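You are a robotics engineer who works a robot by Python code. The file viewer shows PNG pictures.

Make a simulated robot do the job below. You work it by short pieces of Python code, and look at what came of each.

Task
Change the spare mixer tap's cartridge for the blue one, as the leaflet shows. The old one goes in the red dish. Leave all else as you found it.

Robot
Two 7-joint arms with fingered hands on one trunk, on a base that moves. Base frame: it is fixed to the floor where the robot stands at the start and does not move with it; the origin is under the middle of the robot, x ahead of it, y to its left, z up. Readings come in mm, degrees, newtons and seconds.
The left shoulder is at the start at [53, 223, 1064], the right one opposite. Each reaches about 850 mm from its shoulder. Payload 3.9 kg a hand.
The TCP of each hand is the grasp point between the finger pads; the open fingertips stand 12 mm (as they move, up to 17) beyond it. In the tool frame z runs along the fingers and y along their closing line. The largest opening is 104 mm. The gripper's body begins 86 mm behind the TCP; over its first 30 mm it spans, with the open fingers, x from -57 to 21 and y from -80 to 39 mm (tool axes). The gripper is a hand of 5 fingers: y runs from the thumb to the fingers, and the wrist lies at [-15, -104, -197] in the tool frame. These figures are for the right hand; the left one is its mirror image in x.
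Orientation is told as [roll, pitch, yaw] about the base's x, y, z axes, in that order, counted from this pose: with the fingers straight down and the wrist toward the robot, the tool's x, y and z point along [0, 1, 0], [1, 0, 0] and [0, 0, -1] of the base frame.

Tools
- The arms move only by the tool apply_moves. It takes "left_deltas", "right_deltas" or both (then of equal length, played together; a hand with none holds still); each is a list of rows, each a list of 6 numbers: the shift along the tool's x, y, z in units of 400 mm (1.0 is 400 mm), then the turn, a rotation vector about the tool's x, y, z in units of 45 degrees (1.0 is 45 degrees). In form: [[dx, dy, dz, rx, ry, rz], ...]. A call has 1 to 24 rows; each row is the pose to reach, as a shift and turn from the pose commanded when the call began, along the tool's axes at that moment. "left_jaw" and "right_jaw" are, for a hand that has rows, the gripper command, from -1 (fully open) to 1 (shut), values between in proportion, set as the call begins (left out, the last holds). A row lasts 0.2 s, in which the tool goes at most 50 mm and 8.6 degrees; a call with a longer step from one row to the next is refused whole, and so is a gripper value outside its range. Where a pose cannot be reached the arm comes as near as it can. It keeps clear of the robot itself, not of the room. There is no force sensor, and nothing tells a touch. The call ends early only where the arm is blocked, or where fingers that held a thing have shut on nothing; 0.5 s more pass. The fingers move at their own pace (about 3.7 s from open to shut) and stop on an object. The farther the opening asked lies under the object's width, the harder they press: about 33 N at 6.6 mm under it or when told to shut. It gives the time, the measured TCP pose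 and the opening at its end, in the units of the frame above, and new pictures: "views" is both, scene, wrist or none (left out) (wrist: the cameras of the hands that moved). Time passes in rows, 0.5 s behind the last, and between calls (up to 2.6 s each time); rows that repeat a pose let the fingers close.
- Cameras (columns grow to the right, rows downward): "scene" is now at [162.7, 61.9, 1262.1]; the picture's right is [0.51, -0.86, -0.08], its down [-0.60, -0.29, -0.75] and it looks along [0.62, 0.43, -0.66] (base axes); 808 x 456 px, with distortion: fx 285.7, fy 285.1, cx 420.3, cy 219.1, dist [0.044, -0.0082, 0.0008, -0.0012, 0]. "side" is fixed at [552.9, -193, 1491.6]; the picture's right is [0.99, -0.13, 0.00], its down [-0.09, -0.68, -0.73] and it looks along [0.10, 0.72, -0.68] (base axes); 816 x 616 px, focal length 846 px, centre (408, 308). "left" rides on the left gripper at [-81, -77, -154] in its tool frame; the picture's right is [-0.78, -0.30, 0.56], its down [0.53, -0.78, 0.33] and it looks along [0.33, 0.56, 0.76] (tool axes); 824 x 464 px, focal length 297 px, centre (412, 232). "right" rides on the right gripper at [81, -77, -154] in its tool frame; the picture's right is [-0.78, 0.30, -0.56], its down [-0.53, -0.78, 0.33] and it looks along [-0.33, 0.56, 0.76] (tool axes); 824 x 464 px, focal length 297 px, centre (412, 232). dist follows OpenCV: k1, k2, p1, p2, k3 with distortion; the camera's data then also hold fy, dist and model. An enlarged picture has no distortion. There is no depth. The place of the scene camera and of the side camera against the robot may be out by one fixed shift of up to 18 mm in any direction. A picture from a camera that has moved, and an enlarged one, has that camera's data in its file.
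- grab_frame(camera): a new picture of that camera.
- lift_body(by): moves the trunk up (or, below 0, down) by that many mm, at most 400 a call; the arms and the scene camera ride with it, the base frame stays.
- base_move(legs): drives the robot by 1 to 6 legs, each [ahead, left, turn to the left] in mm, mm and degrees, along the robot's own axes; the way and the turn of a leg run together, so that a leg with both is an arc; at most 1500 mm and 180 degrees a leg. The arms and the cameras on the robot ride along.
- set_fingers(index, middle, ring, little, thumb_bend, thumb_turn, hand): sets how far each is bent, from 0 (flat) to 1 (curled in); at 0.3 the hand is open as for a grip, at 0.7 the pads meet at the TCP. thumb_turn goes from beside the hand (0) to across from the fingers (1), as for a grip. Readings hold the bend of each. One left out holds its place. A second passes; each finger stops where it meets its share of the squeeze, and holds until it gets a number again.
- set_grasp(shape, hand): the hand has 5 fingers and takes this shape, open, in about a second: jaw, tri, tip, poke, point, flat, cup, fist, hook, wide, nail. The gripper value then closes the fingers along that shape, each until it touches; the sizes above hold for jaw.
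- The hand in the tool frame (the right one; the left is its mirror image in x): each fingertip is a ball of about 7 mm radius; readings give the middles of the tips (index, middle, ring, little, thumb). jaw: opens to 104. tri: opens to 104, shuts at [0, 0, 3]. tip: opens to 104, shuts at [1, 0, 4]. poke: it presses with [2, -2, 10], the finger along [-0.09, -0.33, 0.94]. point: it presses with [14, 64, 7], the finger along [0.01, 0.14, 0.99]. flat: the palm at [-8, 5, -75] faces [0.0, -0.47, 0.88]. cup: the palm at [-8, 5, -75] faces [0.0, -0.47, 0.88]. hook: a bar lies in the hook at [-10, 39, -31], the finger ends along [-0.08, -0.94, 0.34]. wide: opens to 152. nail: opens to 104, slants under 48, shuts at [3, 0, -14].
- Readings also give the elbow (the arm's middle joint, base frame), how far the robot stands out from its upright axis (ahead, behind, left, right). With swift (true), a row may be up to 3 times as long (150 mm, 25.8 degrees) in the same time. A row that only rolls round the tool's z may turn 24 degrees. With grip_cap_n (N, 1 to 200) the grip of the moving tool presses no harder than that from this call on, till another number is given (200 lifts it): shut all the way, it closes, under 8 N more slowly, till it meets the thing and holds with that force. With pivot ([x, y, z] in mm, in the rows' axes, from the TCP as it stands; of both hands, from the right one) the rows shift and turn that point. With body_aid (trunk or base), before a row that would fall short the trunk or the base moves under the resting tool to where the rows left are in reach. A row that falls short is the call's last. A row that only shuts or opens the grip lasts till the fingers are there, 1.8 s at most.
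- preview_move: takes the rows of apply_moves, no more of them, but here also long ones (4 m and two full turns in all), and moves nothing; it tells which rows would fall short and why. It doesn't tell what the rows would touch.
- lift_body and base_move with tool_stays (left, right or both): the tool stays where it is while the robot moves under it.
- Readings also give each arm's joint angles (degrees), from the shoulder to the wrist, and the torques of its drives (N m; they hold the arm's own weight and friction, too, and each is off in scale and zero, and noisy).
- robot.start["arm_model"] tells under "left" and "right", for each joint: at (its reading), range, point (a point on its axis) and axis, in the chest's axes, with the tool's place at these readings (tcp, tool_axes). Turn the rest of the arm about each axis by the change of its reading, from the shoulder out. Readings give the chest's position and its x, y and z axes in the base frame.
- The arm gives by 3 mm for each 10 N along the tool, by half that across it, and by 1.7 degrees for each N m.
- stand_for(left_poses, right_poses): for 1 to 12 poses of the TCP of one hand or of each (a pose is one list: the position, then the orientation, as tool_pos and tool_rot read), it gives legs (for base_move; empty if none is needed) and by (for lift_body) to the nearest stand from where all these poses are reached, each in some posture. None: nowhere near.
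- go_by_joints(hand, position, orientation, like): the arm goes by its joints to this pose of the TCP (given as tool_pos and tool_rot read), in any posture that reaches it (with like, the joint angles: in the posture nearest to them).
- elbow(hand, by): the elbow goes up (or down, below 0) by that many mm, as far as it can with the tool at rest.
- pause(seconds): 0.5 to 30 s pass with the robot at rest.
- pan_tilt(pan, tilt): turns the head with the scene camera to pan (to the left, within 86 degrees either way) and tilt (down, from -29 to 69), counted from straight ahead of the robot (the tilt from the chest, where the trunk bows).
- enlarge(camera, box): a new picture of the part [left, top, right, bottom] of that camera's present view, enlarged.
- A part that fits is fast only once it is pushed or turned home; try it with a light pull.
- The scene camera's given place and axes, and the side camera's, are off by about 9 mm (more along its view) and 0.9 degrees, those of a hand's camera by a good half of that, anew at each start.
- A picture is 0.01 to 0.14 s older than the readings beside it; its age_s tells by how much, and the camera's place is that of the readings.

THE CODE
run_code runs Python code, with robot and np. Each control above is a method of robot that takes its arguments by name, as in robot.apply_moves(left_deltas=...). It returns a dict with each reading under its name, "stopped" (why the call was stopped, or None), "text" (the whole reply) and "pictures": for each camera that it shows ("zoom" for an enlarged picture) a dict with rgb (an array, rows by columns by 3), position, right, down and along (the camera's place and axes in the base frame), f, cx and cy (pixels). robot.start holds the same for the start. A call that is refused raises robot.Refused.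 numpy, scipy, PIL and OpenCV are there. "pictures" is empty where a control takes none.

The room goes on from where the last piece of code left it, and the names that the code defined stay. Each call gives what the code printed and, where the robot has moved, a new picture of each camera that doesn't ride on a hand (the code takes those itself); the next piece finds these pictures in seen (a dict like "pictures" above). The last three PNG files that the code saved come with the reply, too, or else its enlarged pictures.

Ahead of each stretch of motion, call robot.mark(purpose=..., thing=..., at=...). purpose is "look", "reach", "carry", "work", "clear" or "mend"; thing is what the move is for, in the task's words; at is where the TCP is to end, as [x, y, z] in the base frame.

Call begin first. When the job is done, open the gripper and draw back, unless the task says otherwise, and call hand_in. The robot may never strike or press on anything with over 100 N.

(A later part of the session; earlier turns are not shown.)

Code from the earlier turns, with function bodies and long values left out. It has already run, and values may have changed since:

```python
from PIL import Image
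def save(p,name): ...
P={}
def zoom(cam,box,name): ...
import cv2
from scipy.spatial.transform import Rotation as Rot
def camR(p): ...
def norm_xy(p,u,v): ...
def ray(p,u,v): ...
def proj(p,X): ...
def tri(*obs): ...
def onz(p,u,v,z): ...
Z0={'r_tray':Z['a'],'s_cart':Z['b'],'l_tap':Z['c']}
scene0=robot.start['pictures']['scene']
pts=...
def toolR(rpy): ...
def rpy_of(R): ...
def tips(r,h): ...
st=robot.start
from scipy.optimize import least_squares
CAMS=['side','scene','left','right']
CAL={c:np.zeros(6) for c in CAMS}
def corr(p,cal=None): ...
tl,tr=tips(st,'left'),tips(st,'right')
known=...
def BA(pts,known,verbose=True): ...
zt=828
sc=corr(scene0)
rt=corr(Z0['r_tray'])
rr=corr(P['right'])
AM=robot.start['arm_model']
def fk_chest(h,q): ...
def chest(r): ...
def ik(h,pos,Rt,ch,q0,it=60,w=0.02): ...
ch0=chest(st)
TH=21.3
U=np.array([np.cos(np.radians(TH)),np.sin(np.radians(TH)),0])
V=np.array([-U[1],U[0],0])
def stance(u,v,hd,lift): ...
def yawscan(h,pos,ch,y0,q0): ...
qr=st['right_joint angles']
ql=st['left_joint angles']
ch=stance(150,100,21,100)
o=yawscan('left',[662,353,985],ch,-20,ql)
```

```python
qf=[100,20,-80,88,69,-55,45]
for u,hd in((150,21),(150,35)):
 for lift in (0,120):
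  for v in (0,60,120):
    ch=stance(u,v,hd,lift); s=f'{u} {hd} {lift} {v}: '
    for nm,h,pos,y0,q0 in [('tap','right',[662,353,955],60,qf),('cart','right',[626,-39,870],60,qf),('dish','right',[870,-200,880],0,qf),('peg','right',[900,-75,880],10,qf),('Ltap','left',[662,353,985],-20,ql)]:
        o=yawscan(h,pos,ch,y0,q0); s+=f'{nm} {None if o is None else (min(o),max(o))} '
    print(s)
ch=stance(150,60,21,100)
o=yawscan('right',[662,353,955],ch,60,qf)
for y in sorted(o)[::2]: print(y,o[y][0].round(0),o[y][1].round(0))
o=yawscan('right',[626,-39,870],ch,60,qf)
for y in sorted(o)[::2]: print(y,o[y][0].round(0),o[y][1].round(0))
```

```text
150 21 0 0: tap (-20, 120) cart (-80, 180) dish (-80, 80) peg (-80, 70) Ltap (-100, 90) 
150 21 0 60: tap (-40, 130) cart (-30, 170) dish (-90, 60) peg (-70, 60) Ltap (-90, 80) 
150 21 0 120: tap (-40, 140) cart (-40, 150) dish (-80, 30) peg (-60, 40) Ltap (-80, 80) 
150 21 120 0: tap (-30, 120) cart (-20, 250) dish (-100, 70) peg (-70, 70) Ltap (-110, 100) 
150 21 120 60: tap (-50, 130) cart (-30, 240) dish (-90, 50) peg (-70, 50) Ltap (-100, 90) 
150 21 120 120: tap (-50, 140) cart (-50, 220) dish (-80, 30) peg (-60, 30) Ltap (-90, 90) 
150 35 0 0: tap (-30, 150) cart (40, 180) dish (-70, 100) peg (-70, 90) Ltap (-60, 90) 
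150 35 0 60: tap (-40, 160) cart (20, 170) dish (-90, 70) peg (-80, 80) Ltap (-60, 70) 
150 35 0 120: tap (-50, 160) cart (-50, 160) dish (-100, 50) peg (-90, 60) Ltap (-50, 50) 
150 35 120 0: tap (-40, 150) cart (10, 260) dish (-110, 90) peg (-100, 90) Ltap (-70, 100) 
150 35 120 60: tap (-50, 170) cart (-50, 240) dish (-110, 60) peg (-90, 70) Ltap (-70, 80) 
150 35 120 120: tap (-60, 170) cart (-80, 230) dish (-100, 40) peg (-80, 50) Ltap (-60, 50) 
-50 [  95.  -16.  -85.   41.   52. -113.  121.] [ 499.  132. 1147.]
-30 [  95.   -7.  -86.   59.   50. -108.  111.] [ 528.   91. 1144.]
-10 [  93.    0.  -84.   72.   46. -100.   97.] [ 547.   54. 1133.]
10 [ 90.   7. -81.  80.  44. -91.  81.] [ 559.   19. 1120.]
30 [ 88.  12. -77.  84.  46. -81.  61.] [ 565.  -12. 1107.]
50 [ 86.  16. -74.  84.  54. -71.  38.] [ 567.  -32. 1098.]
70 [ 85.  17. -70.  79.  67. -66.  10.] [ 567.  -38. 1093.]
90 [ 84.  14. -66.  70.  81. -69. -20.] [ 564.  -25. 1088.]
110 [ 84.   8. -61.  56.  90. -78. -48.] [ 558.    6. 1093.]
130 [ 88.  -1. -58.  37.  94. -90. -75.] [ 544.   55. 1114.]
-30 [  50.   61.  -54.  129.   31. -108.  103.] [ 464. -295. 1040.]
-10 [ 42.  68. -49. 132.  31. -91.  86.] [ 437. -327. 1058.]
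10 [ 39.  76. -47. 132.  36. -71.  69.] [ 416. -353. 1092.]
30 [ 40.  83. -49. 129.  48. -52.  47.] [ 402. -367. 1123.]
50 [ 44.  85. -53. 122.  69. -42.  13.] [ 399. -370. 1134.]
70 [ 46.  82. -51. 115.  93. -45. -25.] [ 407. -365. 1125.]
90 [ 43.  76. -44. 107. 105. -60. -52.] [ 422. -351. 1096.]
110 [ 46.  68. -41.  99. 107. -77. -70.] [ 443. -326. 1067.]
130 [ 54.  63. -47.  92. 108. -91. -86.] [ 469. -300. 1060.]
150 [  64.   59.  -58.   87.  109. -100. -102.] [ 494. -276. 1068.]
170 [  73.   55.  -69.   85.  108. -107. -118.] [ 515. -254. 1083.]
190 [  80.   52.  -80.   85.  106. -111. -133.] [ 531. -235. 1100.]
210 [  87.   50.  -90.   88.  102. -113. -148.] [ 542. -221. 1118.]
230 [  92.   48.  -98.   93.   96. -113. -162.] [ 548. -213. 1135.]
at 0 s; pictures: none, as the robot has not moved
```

```python
robot.mark(purpose='reach',thing='spare mixer tap',at=[460,401,998])
r=robot.base_move(legs=[[153,88,30]])
print(r['text'])
robot.mark(purpose='look',thing='spare mixer tap and tray',at=r['right_tool_pos'])
r=robot.pan_tilt(pan=-24,tilt=30)
print(r['text'])
```

```text
time: 2.3
left_tool_pos: [227.1, 701.0, 1015.8]
left_tool_rot: [-0.2, 0.0, 30.2]
left_gripper_width: 103.6
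left_shape: jaw
left_bend: [0.3, 0.3, 0.3, 0.3, 0.3, 0.97]
left_fingertips: [[-5.6, 58.4, 2.7], [11.3, 59.3, 3.6], [27.7, 60.2, 0.0], [42.9, 57.3, -19.6], [0.6, -58.4, 2.4]]
left_joint angles: [60.5, 107.1, -30.0, 118.2, 98.5, -69.8, 20.2]
left_joint torques: [3.12, 8.11, 7.43, -2.12, -0.18, 0.6, 0.05]
left_elbow: [-153.0, 585.0, 1133.2]
right_tool_pos: [457.9, 403.4, 999.5]
right_tool_rot: [-0.3, 0.2, 30.3]
right_gripper_width: 103.7
right_shape: jaw
right_bend: [0.3, 0.3, 0.3, 0.3, 0.3, 0.97]
right_fingertips: [[6.0, 56.9, 3.4], [-11.7, 59.8, 4.2], [-28.6, 58.7, 0.2], [-43.6, 57.3, -18.9], [-0.2, -58.9, 2.1]]
right_joint angles: [124.0, 7.4, -89.4, 105.7, -101.3, 92.2, -82.0]
right_joint torques: [13.14, 2.83, 5.53, -3.04, -0.8, -0.01, -0.08]
right_elbow: [549.3, 82.8, 1201.6]
trunk travel left (down, up): [-187.0, 205.0]
robot x, y, heading: [126.4, 122.1, 30.1]
stands out: [507.0, 420.0, 612.0, 296.0]
chest position: [133.1, 132.5, 1069.3]
chest axes: [[0.8552, 0.4958, -0.1509], [-0.5019, 0.8649, -0.0027], [0.1292, 0.0781, 0.9885]]
head pan, tilt: [31.1, 33.9]
time: 3.9
left_tool_pos: [226.5, 700.3, 1016.7]
left_tool_rot: [-0.2, -0.1, 30.2]
left_gripper_width: 103.6
left_shape: jaw
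left_bend: [0.3, 0.3, 0.3, 0.3, 0.3, 0.97]
left_fingertips: [[-5.6, 58.4, 2.7], [11.3, 59.3, 3.6], [27.7, 60.2, 0.0], [42.9, 57.3, -19.6], [0.6, -58.4, 2.4]]
left_joint angles: [60.5, 107.2, -29.9, 118.3, 98.4, -69.8, 20.2]
left_joint torques: [3.24, 8.28, 7.01, -2.14, -0.22, 0.66, -0.02]
left_elbow: [-153.0, 585.0, 1133.2]
right_tool_pos: [457.5, 401.8, 998.3]
right_tool_rot: [-0.2, 0.1, 30.3]
right_gripper_width: 103.7
right_shape: jaw
right_bend: [0.3, 0.3, 0.3, 0.3, 0.3, 0.97]
right_fingertips: [[6.0, 56.9, 3.4], [-11.7, 59.8, 4.2], [-28.6, 58.7, 0.2], [-43.6, 57.3, -18.9], [-0.2, -58.9, 2.1]]
right_joint angles: [124.0, 7.4, -89.4, 105.8, -101.3, 92.2, -82.0]
right_joint torques: [12.89, 2.35, 5.47, -3.32, -0.82, -0.05, -0.07]
right_elbow: [549.3, 82.8, 1201.6]
trunk travel left (down, up): [-187.0, 205.0]
robot x, y, heading: [126.4, 122.1, 30.1]
stands out: [507.0, 420.0, 612.0, 297.0]
chest position: [134.1, 132.3, 1068.2]
chest axes: [[0.8553, 0.4959, -0.1505], [-0.5019, 0.8649, -0.0023], [0.129, 0.0775, 0.9886]]
head pan, tilt: [-24.1, 30.0]
at 4 s; pictures: scene, side
```

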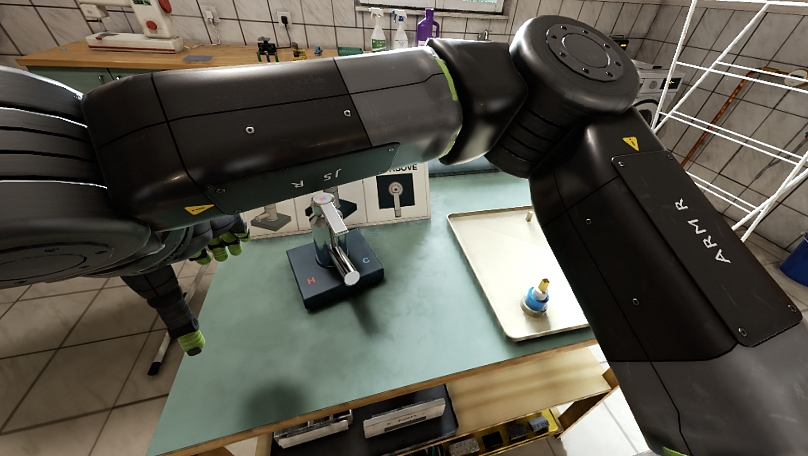

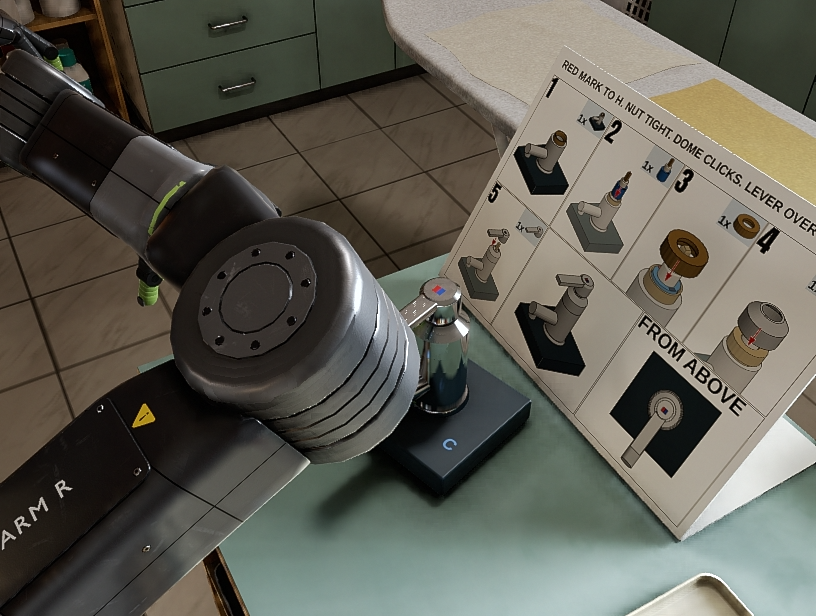

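```python
ch=chest(r); qr=np.array(r['right_joint angles'])
def fk(h,q,ch):
    x,R,pp,ax=fk_chest(h,q); return ch[1]@x+ch[0],ch[1]@R,pp@ch[1].T+ch[0]
for tgt,yw in [([600,150,1040],70),([560,120,1060],50),([620,120,1050],30)]:
    q1,e,el=ik('right',tgt,toolR([0,0,yw]),ch,qf,150); print(tgt,yw,q1.round(0),e,el.round(0))
    a=np.array(r['right_tool_pos']);b=np.array(tgt);d=(b-a)/np.linalg.norm(b-a)
    for s in np.linspace(0,1,9):
        x,R,pp=fk('right',qr+(q1-qr)*s,ch)
        t=np.clip((x-a)@d,0,np.linalg.norm(b-a))
        print('  ',x.round(0),round(np.linalg.norm(x-a-t*d)),(x+R@[81,-77,-154]).round(0),pp[5].round(0))
def Zm(cam,box,name='x.png'):
    p=zoom(cam,box,name); p['cam']=cam; return p
def G(cam,name=None):
    p=robot.grab_frame(camera=cam)['pictures'][cam]; p['cam']=cam
    if name: save(p,name)
    return p
r1=r
g1r=G('right','a.png'); g1l=G('left','b.png'); Z0['s_tap1']=Zm('scene',[170,180,440,360],'c.png')
```

```text
[600, 150, 1040] 70 [102.  64. -58. 119.  98. -84.  18.] 1.0372885660565172e-13 [ 561. -214. 1083.]
   [459. 401. 998.] 1 [ 351.  432. 1152.] [ 376.  335. 1196.]
   [ 358.  405. 1016.] 101 [ 381.  414. 1205.] [ 413.  310. 1211.]
   [ 302.  413. 1117.] 196 [ 446.  388. 1240.] [ 449.  281. 1223.]
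   [ 339.  419. 1242.] 272 [ 516.  351. 1236.] [ 483.  248. 1231.]
   [ 453.  411. 1317.] 317 [ 559.  303. 1202.] [ 512.  211. 1236.]
   [ 585.  380. 1304.] 308 [ 562.  250. 1167.] [ 538.  172. 1238.]
   [ 667.  324. 1218.] 241 [ 539.  198. 1155.] [ 557.  130. 1239.]
   [ 667.  246. 1112.] 132 [ 513.  150. 1169.] [ 571.   88. 1238.]
   [ 600.  150. 1040.] 0 [ 498.  105. 1194.] [ 578.   47. 1237.]
[560, 120, 1060] 50 [113.  67. -60. 130.  96. -93.  45.] 4.096725735920619e-13 [ 547. -230. 1107.]
   [459. 401. 998.] 1 [ 351.  432. 1152.] [ 376.  335. 1196.]
   [ 354.  404. 1021.] 106 [ 379.  409. 1210.] [ 407.  305. 1214.]
   [ 293.  407. 1124.] 207 [ 438.  378. 1244.] [ 435.  270. 1230.]
   [ 319.  406. 1249.] 286 [ 495.  335. 1237.] [ 460.  232. 1241.]
   [ 418.  394. 1325.] 324 [ 517.  284. 1206.] [ 479.  193. 1250.]
   [ 535.  362. 1319.] 307 [ 502.  232. 1183.] [ 494.  151. 1255.]
   [ 610.  305. 1241.] 237 [ 473.  186. 1187.] [ 503.  110. 1258.]
   [ 616.  224. 1139.] 128 [ 454.  148. 1205.] [ 507.   69. 1259.]
   [ 560.  120. 1060.] 0 [ 448.  113. 1214.] [ 504.   30. 1257.]
[620, 120, 1050] 30 [114.  64. -68. 124.  84. -97.  58.] 4.623528113802581e-13 [ 555. -216. 1113.]
   [459. 401. 998.] 1 [ 351.  432. 1152.] [ 376.  335. 1196.]
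   [ 362.  412. 1019.] 98 [ 385.  414. 1208.] [ 409.  308. 1211.]
   [ 308.  423. 1116.] 191 [ 449.  385. 1237.] [ 440.  278. 1224.]
   [ 339.  428. 1235.] 266 [ 510.  344. 1225.] [ 467.  244. 1234.]
   [ 445.  416. 1310.] 311 [ 532.  296. 1191.] [ 490.  209. 1241.]
   [ 570.  378. 1304.] 303 [ 519.  251. 1172.] [ 509.  171. 1245.]
   [ 656.  312. 1229.] 237 [ 499.  215. 1181.] [ 523.  132. 1248.]
   [ 670.  223. 1129.] 129 [ 498.  185. 1200.] [ 533.   93. 1248.]
   [ 620.  120. 1050.] 0 [ 513.  152. 1204.] [ 537.   55. 1247.]
at 4 s; pictures: a.png, b.png, c.png
```

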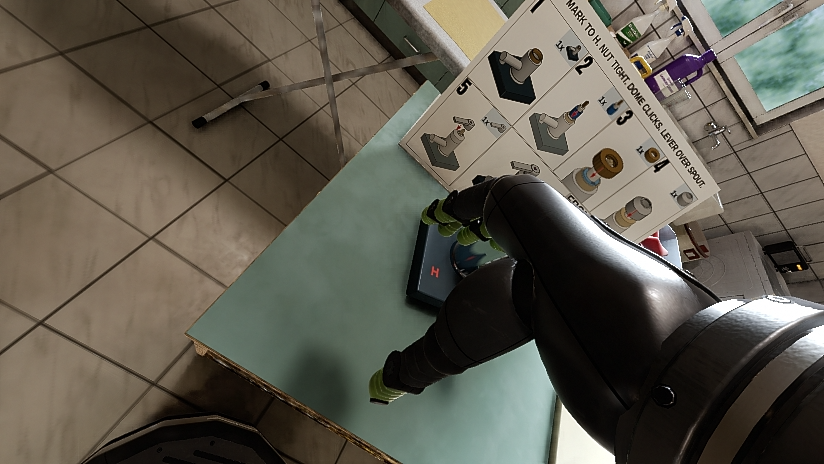

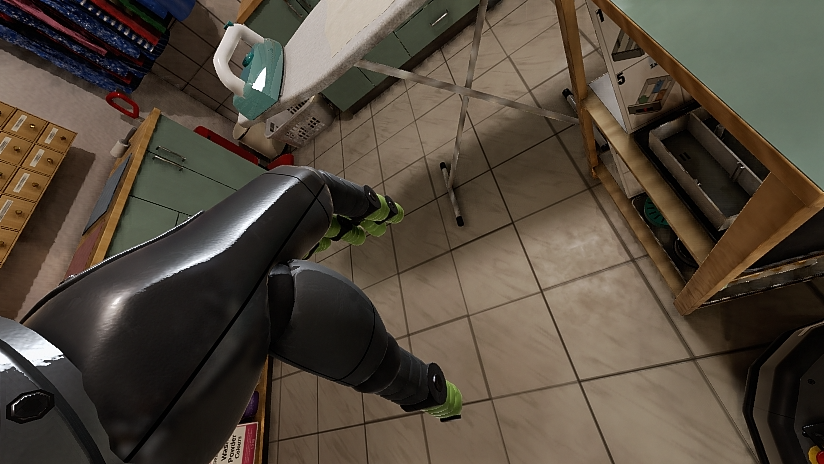

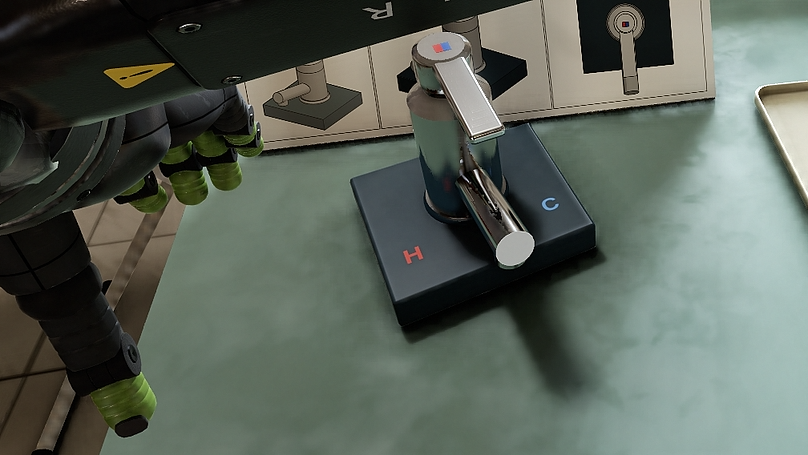

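```python
from scipy.spatial.transform import Slerp
CMD={}; LAST={'r':r}
def setcmd(h,r): CMD[h]=(np.array(r[h+'_tool_pos'],float),toolR(r[h+'_tool_rot']))
CMD['left']=(np.array([226.8,700.6,1016.2]),toolR([0,0,30.1])); CMD['right']=(np.array([457.7,402.6,998.5]),toolR([0,0,30.1]))
def asR(o):
    if np.ndim(o)==0: return toolR([0,0,o])
    return toolR(o) if np.ndim(o)==1 else np.array(o)
def plan(h,wps,step=42,ang=7.8,blend=0,n=None,ease=True):
    """wps: list of (pos,orient); evenly timed poses along the polyline, corners rounded by 'blend' (in rows)"""
    ps=[CMD[h][0]]+[np.array(w[0],float) for w in wps]; Rs=Rot.from_matrix([CMD[h][1]]+[asR(w[1]) for w in wps])
    T=[0]
    for i in range(len(wps)):
        s=wps[i][2] if len(wps[i])>2 else step
        T.append(T[-1]+max(np.linalg.norm(ps[i+1]-ps[i])/s,np.degrees((Rs[i+1]*Rs[i].inv()).magnitude())/ang,1e-3))
    T=np.array(T); ps=np.array(ps); sl=Slerp(T,Rs)
    if n is None: n=int(np.ceil(T[-1]+(1 if ease and T[-1]>1.5 else 0)-1e-6))
    w=np.ones(n)
    if ease and n>2: w[0]=w[-1]=0.5
    ts=np.cumsum(w)/w.sum()*T[-1]; out=[]
    for t in ts:
        t=min(t,T[-1]); b=min(blend,t,T[-1]-t); tt=np.linspace(t-b,t+b,9)
        out.append((np.array([np.interp(tt,T,ps[:,k]).mean() for k in range(3)]),sl(t).as_matrix()))
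    return out
def rows(h,poses):
    p0,R0_=CMD[h]
    return [[float(v) for v in np.concatenate([R0_.T@(p-p0)/400,np.degrees(Rot.from_matrix(R0_.T@R).as_rotvec())/45])] for p,R in poses]
def brief(r,hs=('left','right')):
    print('t',r['time'],'stopped',r['stopped'])
    for h in hs:
        print(' ',h,r[h+'_tool_pos'],r[h+'_tool_rot'],'cmd',CMD[h][0].round(1),rpy_of(CMD[h][1]).round(1),'w',r[h+'_gripper_width'],'\n    q',r[h+'_joint angles'],'tq',r[h+'_joint torques'],'el',r[h+'_elbow'],'\n    bend',r[h+'_bend'],'tips',r[h+'_fingertips'])
def run(left=None,right=None,quiet=False,**kw):
    d={k:v for k,v in(('left',left),('right',right)) if v is not None}
    n=max(len(v) for v in d.values())
    for h in d: d[h]=d[h]+[d[h][-1]]*(n-len(d[h]))
    for i in range(0,n,24):
        r=robot.apply_moves(**{h+'_deltas':rows(h,d[h][i:i+24]) for h in d},**kw)
        for h in d: CMD[h]=d[h][min(i+24,n)-1]
        LAST['r']=r
        if r['stopped']:
            print('STOPPED',r['text']); break
    if not quiet: brief(r,list(d))
    return r
def prev(h,poses):
    t=robot.preview_move(**{h+'_deltas':rows(h,poses[-24:] if len(poses)<=24 else poses[::-1][::2][::-1])})['text']; print(len(poses),t); return t
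pl=plan('right',[([480,330,1050],35),([560,130,1090],50)],blend=1.5)
prev('right',pl)
robot.mark(purpose='reach',thing='dome',at=[600,120,1070])
r=run(right=pl)
```

```text
9 every row is in reach
right fingertips at the last pose, as now bent (base frame): [[593.0, 177.0, 1088.0], [606.0, 167.0, 1087.0], [619.0, 156.0, 1091.0], [630.0, 145.0, 1110.0], [522.0, 84.0, 1089.0]]
t 6.2 stopped None
  right [559.4, 128.6, 1092.1] [-0.2, 0.1, 49.8] cmd [ 560.  130. 1090.] [ 0.  0. 50.] w 103.7 
    q [125.8, 64.3, -70.5, 124.9, -80.3, 91.9, -135.0] tq [8.77, -3.71, 4.14, -4.31, -0.69, -0.61, -0.03] el [543.4, -221.6, 1141.9] 
    bend [0.3, 0.3, 0.3, 0.3, 0.3, 0.97] tips [[6.0, 56.9, 3.4], [-11.7, 59.8, 4.2], [-28.6, 58.7, 0.2], [-43.6, 57.3, -18.9], [-0.2, -58.9, 2.1]]
at 6 s; pictures: scene, side
```

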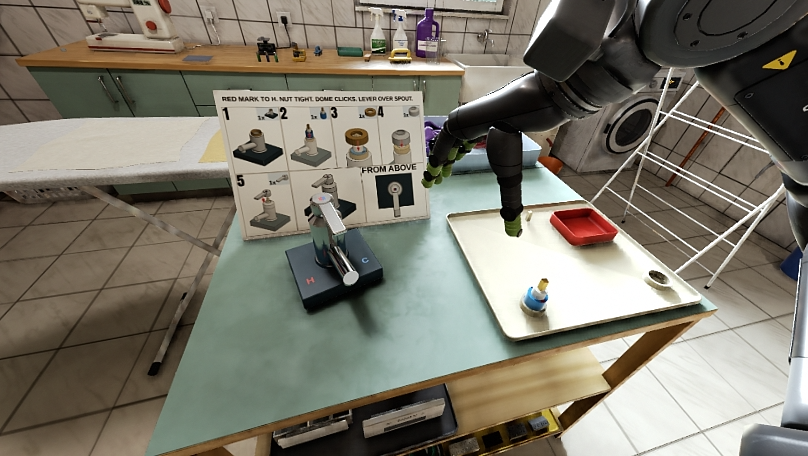

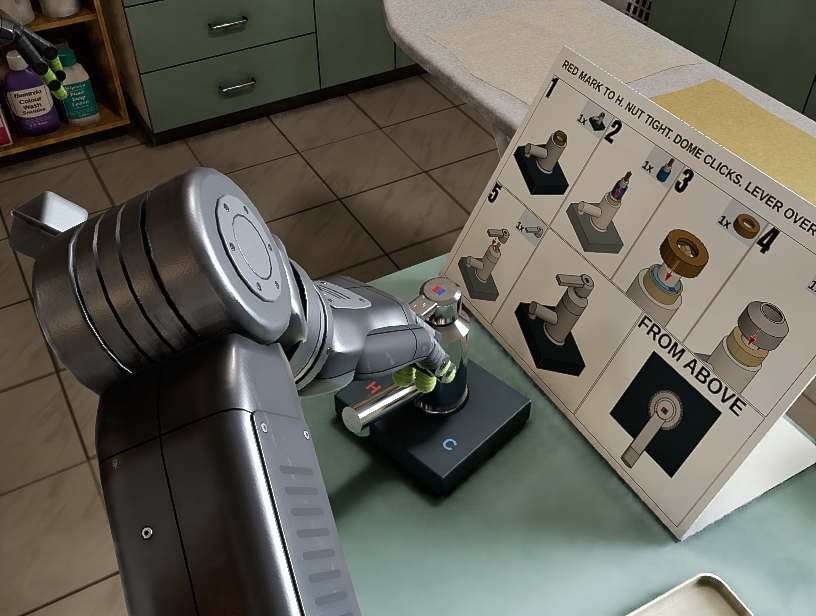

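```python
r2=r
g2r=G('right','a.png'); Z0['s_tap2']=Zm('scene',[225,185,465,320],'b.png'); Z0['s_tray2']=Zm('scene',[440,190,720,347],'c.png')
```

```text
at 6 s; pictures: a.png, b.png, c.png
```

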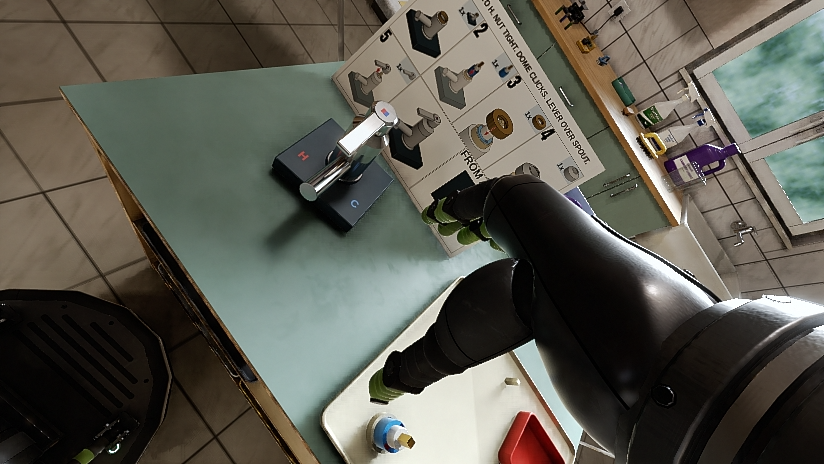

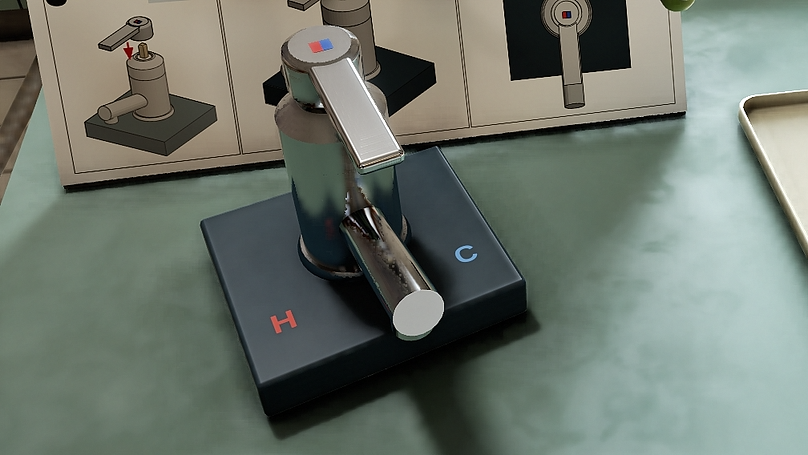

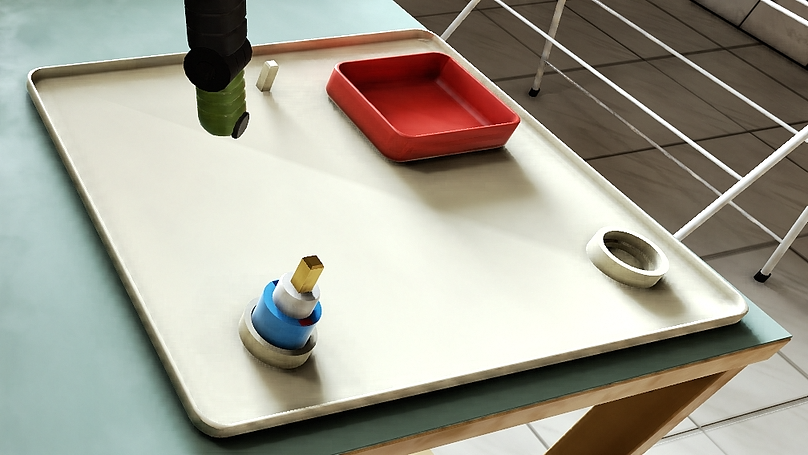

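```python
Z0['r_tap2']=Zm('right',[260,95,420,235],'a.png'); Z0['r_cart2']=Zm('right',[340,387,477,464],'b.png'); Z0['s_cart2']=Zm('scene',[475,260,610,336],'c.png')
```

```text
at 6 s; pictures: a.png, b.png, c.png
```

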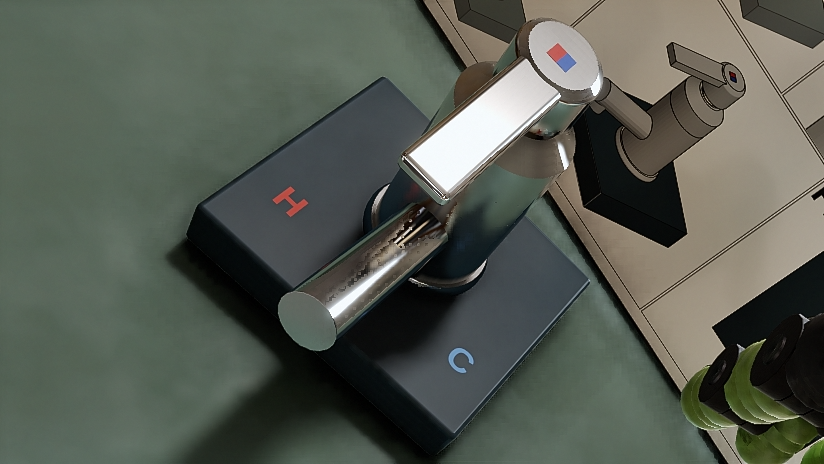

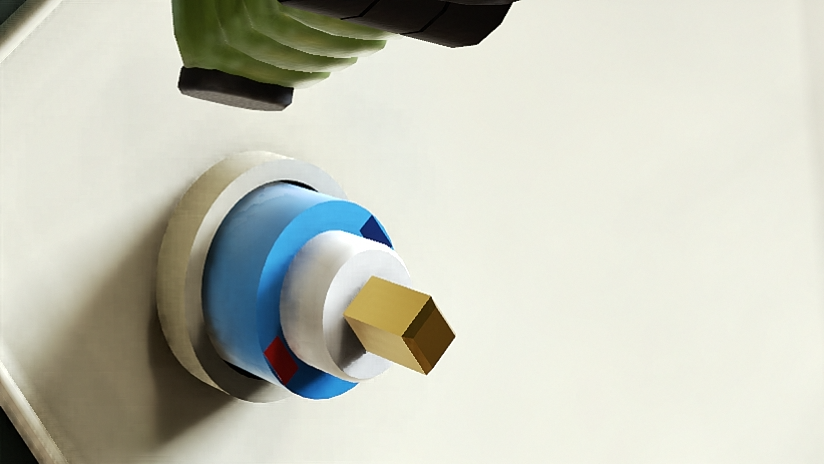

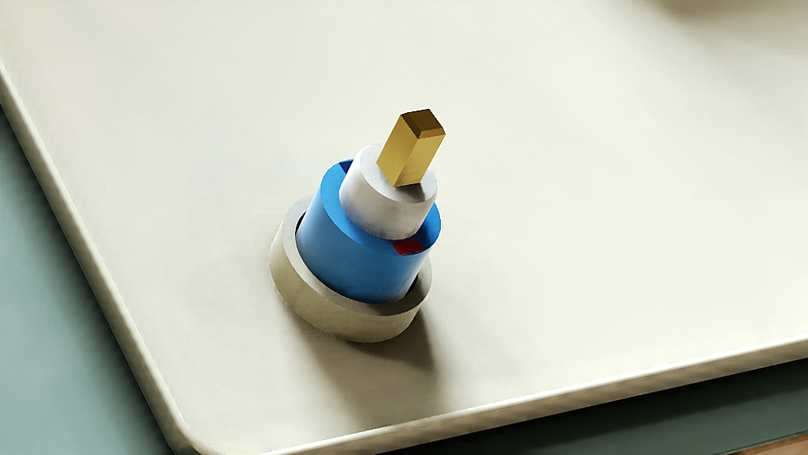

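```python
Z0['side_f2']=Zm('side',[350,320,486,422],'a.png'); Z0['s_f2']=Zm('scene',[395,140,575,241],'b.png'); Z0['s_leaf2']=Zm('scene',[190,85,470,243],'c.png')
t2=tips(r2,'right')
for k in('side_f2','s_f2'): print([proj(corr(Z0[k]),t).round(0) for t in t2])
s2=G('scene')
```

```text
[array([180., 280.]), array([331., 332.]), array([459., 375.]), array([578., 316.]), array([-442., 1049.])]
[array([143., 190.]), array([180., 168.]), array([225., 139.]), array([272.,  66.]), array([515., 389.])]
at 6 s; pictures: a.png, b.png, c.png
```

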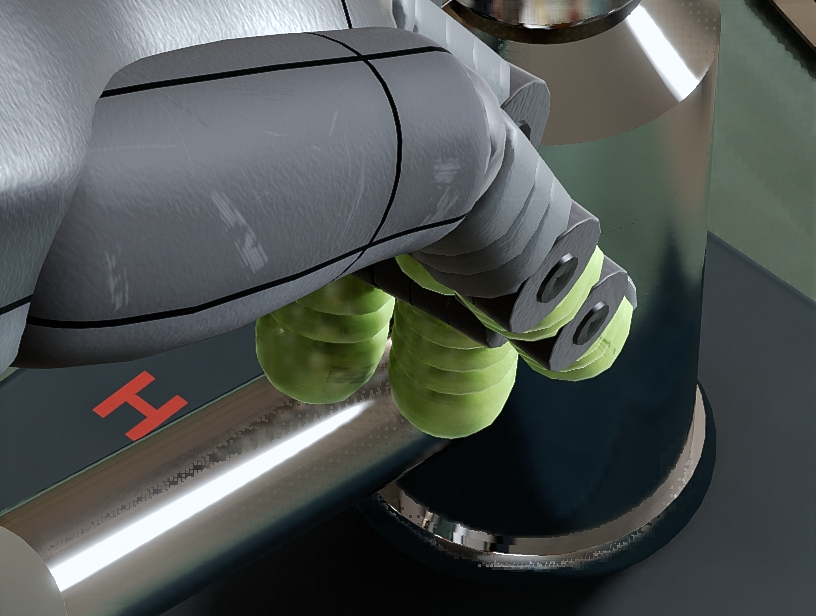

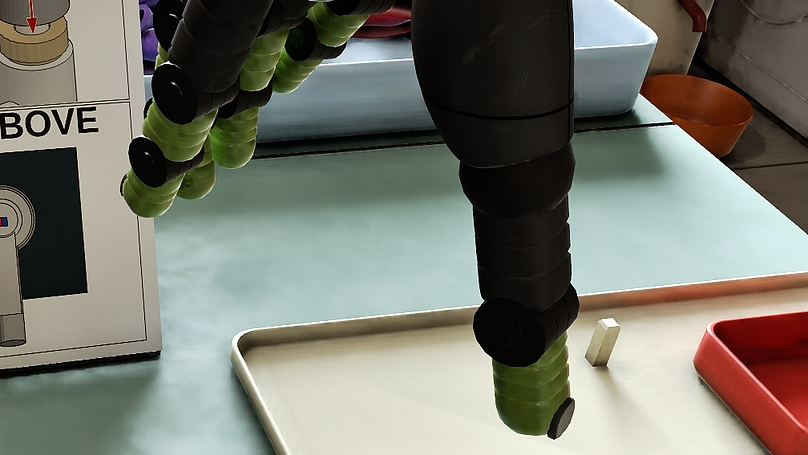

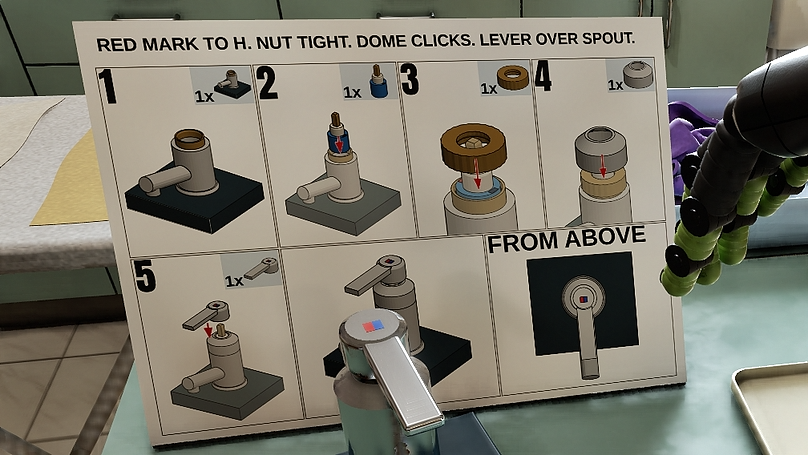

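```python
A_,B_=Z0['r_tap2'],Z0['s_tap2']
pts['H']+=[(A_,290,201.5),(B_,285,321.5),(g1r,434.5,271.5)]
pts['C']+=[(A_,461,360),(B_,466.5,253.5)]
pts['spout']+=[(A_,307.5,321),(B_,418.5,313)]
pts['logo']+=[(A_,561.5,58),(B_,321,45.5)]
pts['FL']+=[(A_,199,206),(B_,261,385)]
pts['FR']+=[(A_,454,435),(B_,525,279)]
pts['BR']+=[(A_,590,280),(B_,438,146)]
pts['BL']+=[(A_,383,76),(B_,201,221)]
pts['tablecorner']+=[(g2r,59,86),(g1r,185,333)]
pts['leafR']+=[(Z0['s_leaf2'],687,381)]
pts['leafTL']+=[(Z0['s_leaf2'],72,22)]
pts['leafinTL']+=[(Z0['s_leaf2'],96,67)]
pts['leaf1x']+=[(Z0['s_leaf2'],252.5,65)]
pts['leafBL']+=[(Z0['s_leaf2'],153,444),(g1r,399,143),(g2r,332,78)]
pts['cred']=[(Z0['r_cart2'],281,360),(Z0['s_cart2'],408,247),(Z0['s_cart'],413,249)]
pts['ctop']=[(Z0['r_cart2'],434,338),(Z0['s_cart2'],425,120),(Z0['s_cart'],459,82.5)]
pts['peg']=[(Z0['s_f2'],610,322),(g2r,519,382)]
known+=[(t2[1],Z0['side_f2'],323,338),(t2[2],Z0['side_f2'],452,375),(t2[0],Z0['s_f2'],150,192),(t2[1],Z0['s_f2'],193,177),(t2[2],Z0['s_f2'],233,147),(t2[4],Z0['s_f2'],530,402)]
def gkey(p): return (p['cam'],)+tuple(np.round(p['position'],1))
GE={}; SH=np.zeros(3)
def corr(p,cal=None,ge=None,sh=None):
    cal=CAL if cal is None else cal; ge=GE if ge is None else ge; sh=SH if sh is None else sh
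    e=cal[p['cam']]+ge.get(gkey(p),0); Rm=camR(p); q={k:v for k,v in p.items()}
    q['position']=np.array(p['position'],float)+Rm.T@e[:3]+(sh if p['cam'] in('scene','side') else 0)
    q['right'],q['down'],q['along']=Rot.from_rotvec(np.radians(e[3:6])).as_matrix()@Rm
    return q
def BA(pts,known,verbose=True):
    names=list(pts); X0=np.array([tri(*[(corr(o[0]),o[1],o[2]) for o in pts[n]])[0] for n in names])
    obs=[(i,None)+tuple(o) for i,n in enumerate(names) for o in pts[n]]+[(-1,)+tuple(k) for k in known]
    gs=sorted({gkey(o[2]) for o in obs if o[2]['cam']!='side'})
    ci=np.array([CAMS.index(o[2]['cam']) for o in obs]); gi=np.array([gs.index(gkey(o[2])) if o[2]['cam']!='side' else len(gs) for o in obs])
    pi=np.array([o[0] for o in obs]); XK=np.array([o[1] if o[0]<0 else np.zeros(3) for o in obs])
    RM=np.array([camR(o[2]) for o in obs]); PO=np.array([o[2]['position'] for o in obs],float); F=np.array([o[2]['f'] for o in obs]); XY=np.array([norm_xy(*o[2:5]) for o in obs])
    ng=len(gs); sc_=np.array([1,1,.6,.6])[:,None]*np.array([5,5,9,.6,.6,.6])
    def res(x,raw=False):
        cal=x[:24].reshape(4,6); sh=x[24:27]; ge=np.vstack([x[27:27+6*ng].reshape(-1,6),np.zeros(6)]); X=x[27+6*ng:].reshape(-1,3)
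        e=cal[ci]+ge[gi]; pos=PO+np.einsum('nji,nj->ni',RM,e[:,:3])+(ci<2)[:,None]*sh
        Rn=Rot.from_rotvec(np.radians(e[:,3:])).as_matrix()@RM
        Xo=np.where((pi>=0)[:,None],X[pi],XK); c=np.einsum('nij,nj->ni',Rn,Xo-pos); er=c[:,:2]/c[:,2:]-XY
        if raw: return er*c[:,2:]
        sg=np.where(pi>=0,np.hypot(0.9/F,0.3/c[:,2]),1.5/c[:,2])
        lv=[(X[names.index(a),2]-X[names.index(b),2])/0.4 for a,b in(('H','C'),('FL','FR'),('FL','BL'),('FR','BR'))]
        return np.concatenate([(er/sg[:,None]).ravel(),(cal/sc_).ravel(),sh/7,(ge/[.8,.8,.8,.15,.15,.15]).ravel(),lv])
    x0=np.concatenate([np.concatenate([CAL[c] for c in CAMS]),SH,np.zeros(6*ng),X0.ravel()])
    s=least_squares(res,x0,loss='soft_l1',f_scale=2)
    for i,c in enumerate(CAMS): CAL[c]=s.x[6*i:6*i+6]
    SH[:]=s.x[24:27]
    for i,g in enumerate(gs): GE[g]=s.x[27+6*i:33+6*i]
    if verbose:
        for c in CAMS: print(c,CAL[c].round(2))
        print('shift',SH.round(1))
        for g in gs: print(g[0],GE[g].round(2))
        for n in names: print(n,tri(*[(corr(o[0]),o[1],o[2]) for o in pts[n]]))
        print([(o[2]['cam'],list(map(float,e.round(1)))) for o,e in zip(obs,res(s.x,True)) if o[0]<0])
    return dict(zip(names,s.x[27+6*ng:].reshape(-1,3)))
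PT=BA(pts,known)
```

```text
side [ 3.31  1.03 -6.52 -0.1   0.03 -0.17]
scene [ -1.05   1.64 -10.83   1.13   0.09   0.34]
left [ 0.26 -0.7  11.34 -0.09 -0.11  0.3 ]
right [-0.56 -1.19 -3.59  0.06  0.18 -0.47]
shift [ 5.  -5.7  0.8]
left [ 0.02 -0.05  0.17 -0.02 -0.02  0.05]
right [-0.09 -0.21 -0.02 -0.04  0.02 -0.02]
right [-0.08  0.2   0.15  0.03  0.03 -0.  ]
right [ 0.14 -0.07 -0.21  0.02 -0.02 -0.05]
scene [ 0.17  0.2  -0.03 -0.02 -0.03 -0.04]
scene [-0.2  -0.16 -0.04  0.07  0.03  0.06]
H (array([601.6, 370.3, 849.7]), [0.2, 0.3, 0.3, 0.2, 0.1, 0.3, 0.3])
C (array([665.9, 287.9, 850.4]), [0.3, 0.2, 0.1, 0.1, 0.2])
spout (array([574.7, 283.1, 907.8]), [0.0, 0.4, 0.3, 0.3, 0.2, 0.3])
logo (array([662.5, 352.4, 990.8]), [0.3, 0.2, 0.3, 0.3])
FL (array([561.7, 366.1, 849. ]), [0.1, 0.3, 0.5, 0.1, 0.2, 0.5])
FR (array([653. , 250.5, 849.7]), [0.5, 0.4, 0.3, 0.4, 0.1])
BR (array([756.2, 331.4, 849.4]), [0.1, 0.5, 0.5, 0.5, 0.4])
BL (array([663.8, 446.1, 850.6]), [0.8, 0.8, 0.1, 0.7])
tablecorner (array([351.3, 462.5, 818.7]), [0.3, 0.3, 0.7, 0.4, 0.3])
leafR (array([857.3, 173.2, 824. ]), [0.3, 0.8, 0.8])
leafTL (array([ 839.1,  617. , 1084.7]), [0.6, 0.2, 0.9, 1.2])
leafinTL (array([ 827.8,  603.9, 1059.3]), [0.1, 0.5, 0.4])
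leaf1x (array([ 865.4,  510.9, 1058.9]), [0.5, 0.1, 0.5])
leafBL (array([703.9, 564.6, 821.5]), [0.7, 1.0, 1.2, 0.7, 0.8])
cred (array([617.6, -42.2, 860.1]), [0.1, 0.1, 0.0])
ctop (array([631.2, -36.7, 900.4]), [0.1, 0.0, 0.1])
peg (array([907.6, -79.5, 844.5]), [0.3, 0.3])
[('left', [-0.3, 0.7]), ('left', [-0.2, 0.5]), ('left', [0.5, 0.9]), ('left', [-1.8, -1.8]), ('right', [-1.4, 1.7]), ('right', [-0.4, 0.4]), ('right', [-0.6, 1.5]), ('right', [1.0, -1.7]), ('scene', [0.9, 0.8]), ('scene', [0.7, 1.3]), ('scene', [1.1, -1.1]), ('scene', [-1.0, 0.9]), ('scene', [0.3, 0.0]), ('scene', [0.5, 0.1]), ('scene', [0.3, -0.1]), ('side', [-1.0, -0.9]), ('side', [0.6, -0.1]), ('side', [-0.1, -0.7]), ('side', [-0.3, -0.0]), ('scene', [0.6, 0.7]), ('scene', [-1.0, -1.4]), ('scene', [0.4, -1.2]), ('scene', [-0.2, -0.8])]
at 6 s; pictures: none, as the robot has not moved
```

```python
TAP=np.array([662.5,352.4]); TYAW=38.2
def circ(c,rad,z,n=72,R=None):
    a=np.linspace(0,2*np.pi,n,endpoint=False); X=np.stack([rad*np.cos(a),rad*np.sin(a),np.full(n,z,float)],1)
    if R is not None: X=X@R.T
    return X+np.array([c[0],c[1],c[2] if len(c)>2 else 0])
def overlay(p,sets,name,crop=None,s=1,gain=1.0):
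    q=corr(p); im=np.asarray(p['rgb']).astype(np.uint8)
    if gain!=1: im=(255*(im/255.)**(1/gain)).astype(np.uint8)
    x0=y0=0
    if crop: x0,y0,x1,y1=crop; im=im[y0:y1,x0:x1]
    im=cv2.resize(im,None,fx=s,fy=s,interpolation=cv2.INTER_CUBIC)
    cols=[(255,0,0),(0,255,0),(255,255,0),(0,255,255),(255,0,255),(255,128,0),(80,80,255)]
    for i,X in enumerate(sets):
        for x in np.atleast_2d(X):
            u,v=(proj(q,x)-[x0,y0]+0.5)*s-0.5
            if abs(u)<5000 and abs(v)<5000: cv2.circle(im,(int(round(u)),int(round(v))),1,cols[i%7],-1)
    if name: Image.fromarray(im).save(name)
    return im
prof=[(15,990.8),(17,987.5),(17,967),(17,961),(25,949),(25,935),(25,856),(29,850)]
sets=[circ(TAP,*a) for a in prof]
overlay(Z0['side_tap'],sets,'a.png',(280,20,580,420),2.2)
overlay(Z0['l_tap'],sets,'b.png',(170,0,470,340),2.5)
overlay(Z0['s_tap2'],sets,'c.png',(220,0,480,300),2.8)
```

```text
at 6 s; pictures: a.png, b.png, c.png
```

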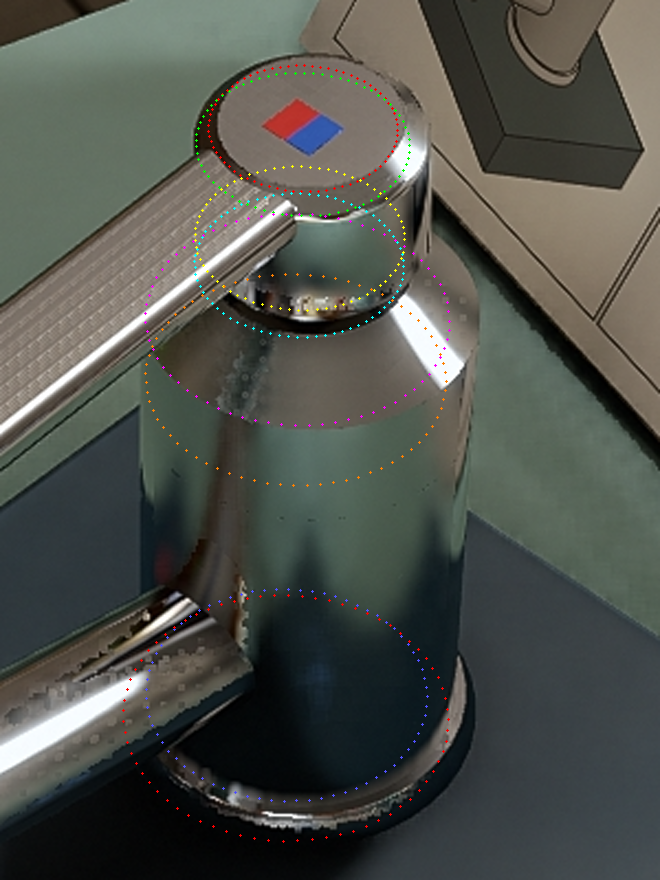

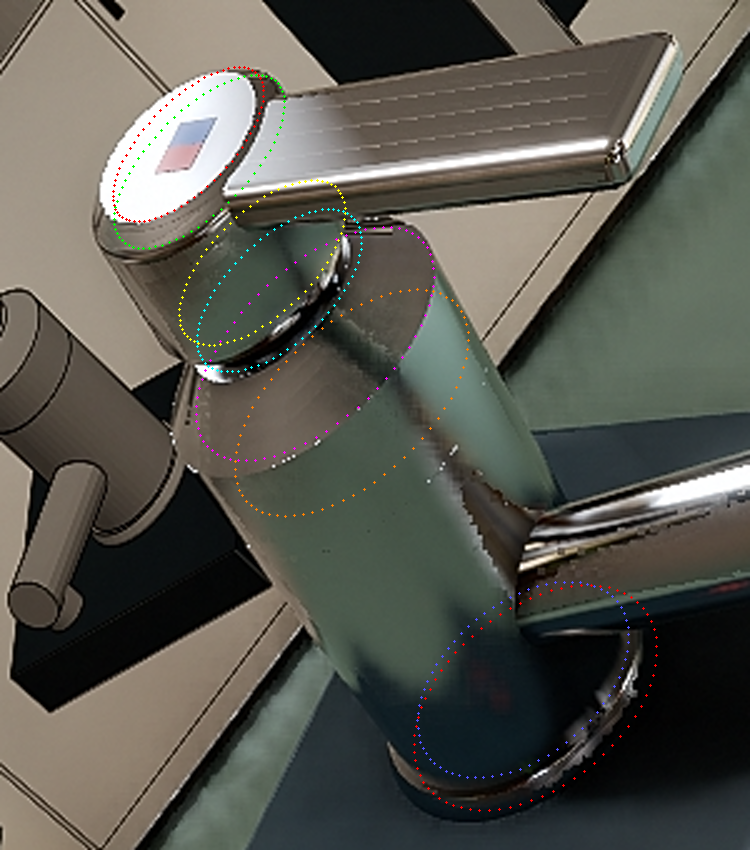

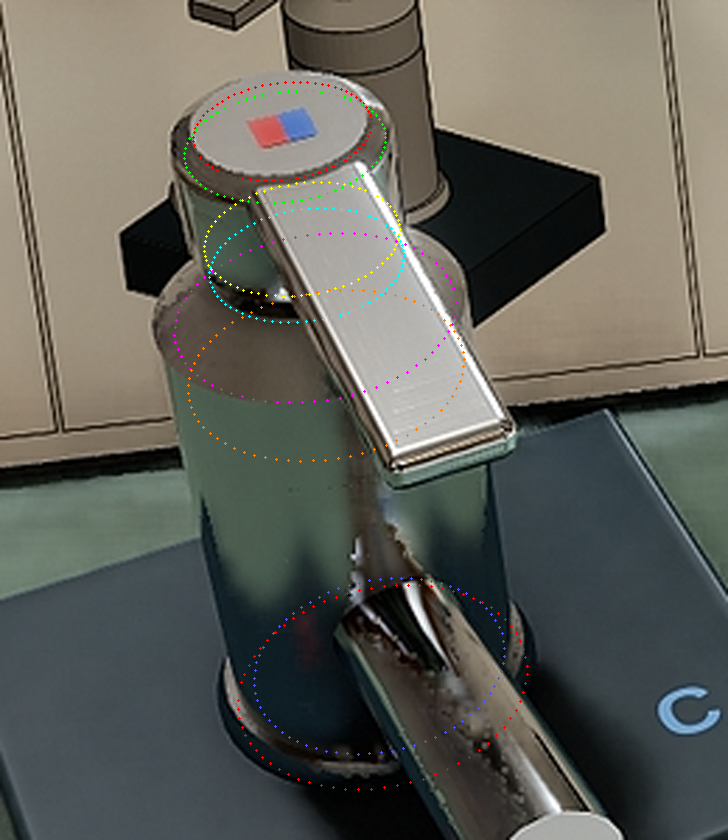

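```python
TAP=np.array([664.2,353.7])
prof=[(15.5,990.6),(19,987.5),(19,966),(16,960),(28,949.5),(28,928.5),(28,856),(32,850)]
sets=[circ(TAP,*a) for a in prof]
overlay(Z0['side_tap'],sets,'a.png',(280,20,580,420),2.2)
overlay(Z0['l_tap'],sets,'b.png',(170,0,470,340),2.5)
overlay(Z0['r_tap2'],sets,'c.png',(340,0,640,310),2.8)
a=tri((corr(Z0['side_tap']),243,217),(corr(Z0['s_tap2']),380,156),(corr(Z0['r_tap2']),424,174))
print(a,np.degrees(np.arctan2(*(TAP-a[0][:2])[::-1])),np.degrees(np.arctan2(*(TAP-PT['spout'][:2])[::-1])))
ch=chest(r); qr=np.array(r['right_joint angles'])
for tgt,yw in [([660,60,1050],70),([600,60,1080],30),([560,130,1090],20),([620,200,1090],20)]:
    q1,e,el=ik('right',tgt,toolR([0,0,yw]),ch,qf,150); print(tgt,yw,q1.round(0),e,el.round(0))
    a=np.array(r['right_tool_pos']);b=np.array(tgt);d=(b-a)/np.linalg.norm(b-a)
    for s in np.linspace(0,1,9):
        x,R,pp=fk('right',qr+(q1-qr)*s,ch)
        t=np.clip((x-a)@d,0,np.linalg.norm(b-a))
        print('  ',x.round(0),round(np.linalg.norm(x-a-t*d)),(x+R@[81,-77,-154]).round(0),pp[5].round(0))
```

```text
(array([595.7, 300.1, 984.3]), [0.6, 0.9, 0.5]) 38.04253158592246 38.254776255377635
[660, 60, 1050] 70 [ 96.  74. -51. 108. 104. -88.  -2.] 9.688946596781028e-14 [ 527. -263. 1070.]
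   [ 561.  127. 1090.] 1 [ 449.  121. 1244.] [ 505.   38. 1288.]
   [ 469.  191. 1138.] 119 [ 461.  116. 1313.] [ 523.   31. 1286.]
   [ 428.  213. 1252.] 224 [ 524.   93. 1364.] [ 541.   23. 1283.]
   [ 477.  201. 1371.] 299 [ 611.   66. 1358.] [ 558.   14. 1279.]
   [ 599.  170. 1422.] 335 [ 673.   48. 1296.] [ 576.    4. 1274.]
   [ 725.  140. 1373.] 325 [ 677.   41. 1218.] [ 593.   -6. 1268.]
   [ 787.  117. 1252.] 246 [ 634.   37. 1171.] [ 609.  -18. 1262.]
   [ 756.   96. 1125.] 127 [ 584.   30. 1173.] [ 624.  -30. 1255.]
   [ 660.   60. 1050.] 0 [ 558.   15. 1204.] [ 638.  -43. 1247.]
[600, 60, 1080] 30 [ 116.   72.  -60.  126.   92. -103.   53.] 2.855446520248559e-13 [ 529. -256. 1107.]
   [ 561.  127. 1090.] 2 [ 449.  121. 1244.] [ 505.   38. 1288.]
   [ 459.  197. 1142.] 132 [ 451.  121. 1317.] [ 507.   32. 1286.]
   [ 400.  221. 1256.] 246 [ 502.  102. 1364.] [ 509.   27. 1285.]
   [ 428.  210. 1371.] 319 [ 570.   86. 1348.] [ 510.   22. 1284.]
   [ 526.  189. 1424.] 339 [ 599.   82. 1285.] [ 512.   16. 1282.]
   [ 631.  170. 1386.] 305 [ 571.   85. 1226.] [ 513.   11. 1281.]
   [ 686.  149. 1281.] 228 [ 520.   89. 1210.] [ 515.    5. 1280.]
   [ 669.  116. 1164.] 119 [ 491.   92. 1226.] [ 516.    0. 1278.]
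   [ 600.   60. 1080.] 0 [ 493.   92. 1234.] [ 517.   -5. 1277.]
[560, 130, 1090] 20 [ 131.   56.  -75.  127.   93. -106.   79.] 1.7398251749730864e-13 [ 556. -186. 1173.]
   [ 561.  127. 1090.] 3 [ 449.  121. 1244.] [ 505.   38. 1288.]
   [ 449.  205. 1142.] 143 [ 446.  133. 1318.] [ 500.   44. 1288.]
   [ 381.  237. 1252.] 264 [ 494.  130. 1361.] [ 496.   49. 1288.]
   [ 399.  244. 1362.] 335 [ 550.  132. 1337.] [ 491.   54. 1288.]
   [ 484.  248. 1409.] 347 [ 557.  140. 1270.] [ 486.   60. 1288.]
   [ 574.  252. 1369.] 303 [ 509.  148. 1223.] [ 482.   65. 1288.]
   [ 620.  241. 1270.] 219 [ 455.  157. 1225.] [ 477.   70. 1288.]
   [ 608.  202. 1163.] 113 [ 440.  171. 1247.] [ 472.   75. 1288.]
   [ 560.  130. 1090.] 0 [ 460.  180. 1244.] [ 467.   80. 1287.]
[620, 200, 1090] 20 [ 126.   46.  -80.  112.   83. -101.   73.] 1.4233069577975295e-13 [ 577. -128. 1179.]
   [ 561.  127. 1090.] 3 [ 449.  121. 1244.] [ 505.   38. 1288.]
   [ 460.  212. 1141.] 138 [ 455.  141. 1318.] [ 509.   51. 1289.]
   [ 402.  254. 1250.] 256 [ 511.  146. 1362.] [ 513.   64. 1290.]
   [ 429.  272. 1359.] 330 [ 577.  154. 1340.] [ 517.   78. 1290.]
   [ 521.  283. 1408.] 343 [ 596.  169. 1275.] [ 520.   92. 1290.]
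   [ 621.  290. 1371.] 295 [ 558.  186. 1225.] [ 522.  106. 1290.]
   [ 676.  285. 1274.] 210 [ 510.  206. 1223.] [ 524.  121. 1290.]
   [ 669.  256. 1166.] 106 [ 497.  230. 1244.] [ 526.  135. 1289.]
   [ 620.  200. 1090.] 0 [ 520.  250. 1244.] [ 527.  150. 1287.]
at 6 s; pictures: a.png, b.png, c.png
```

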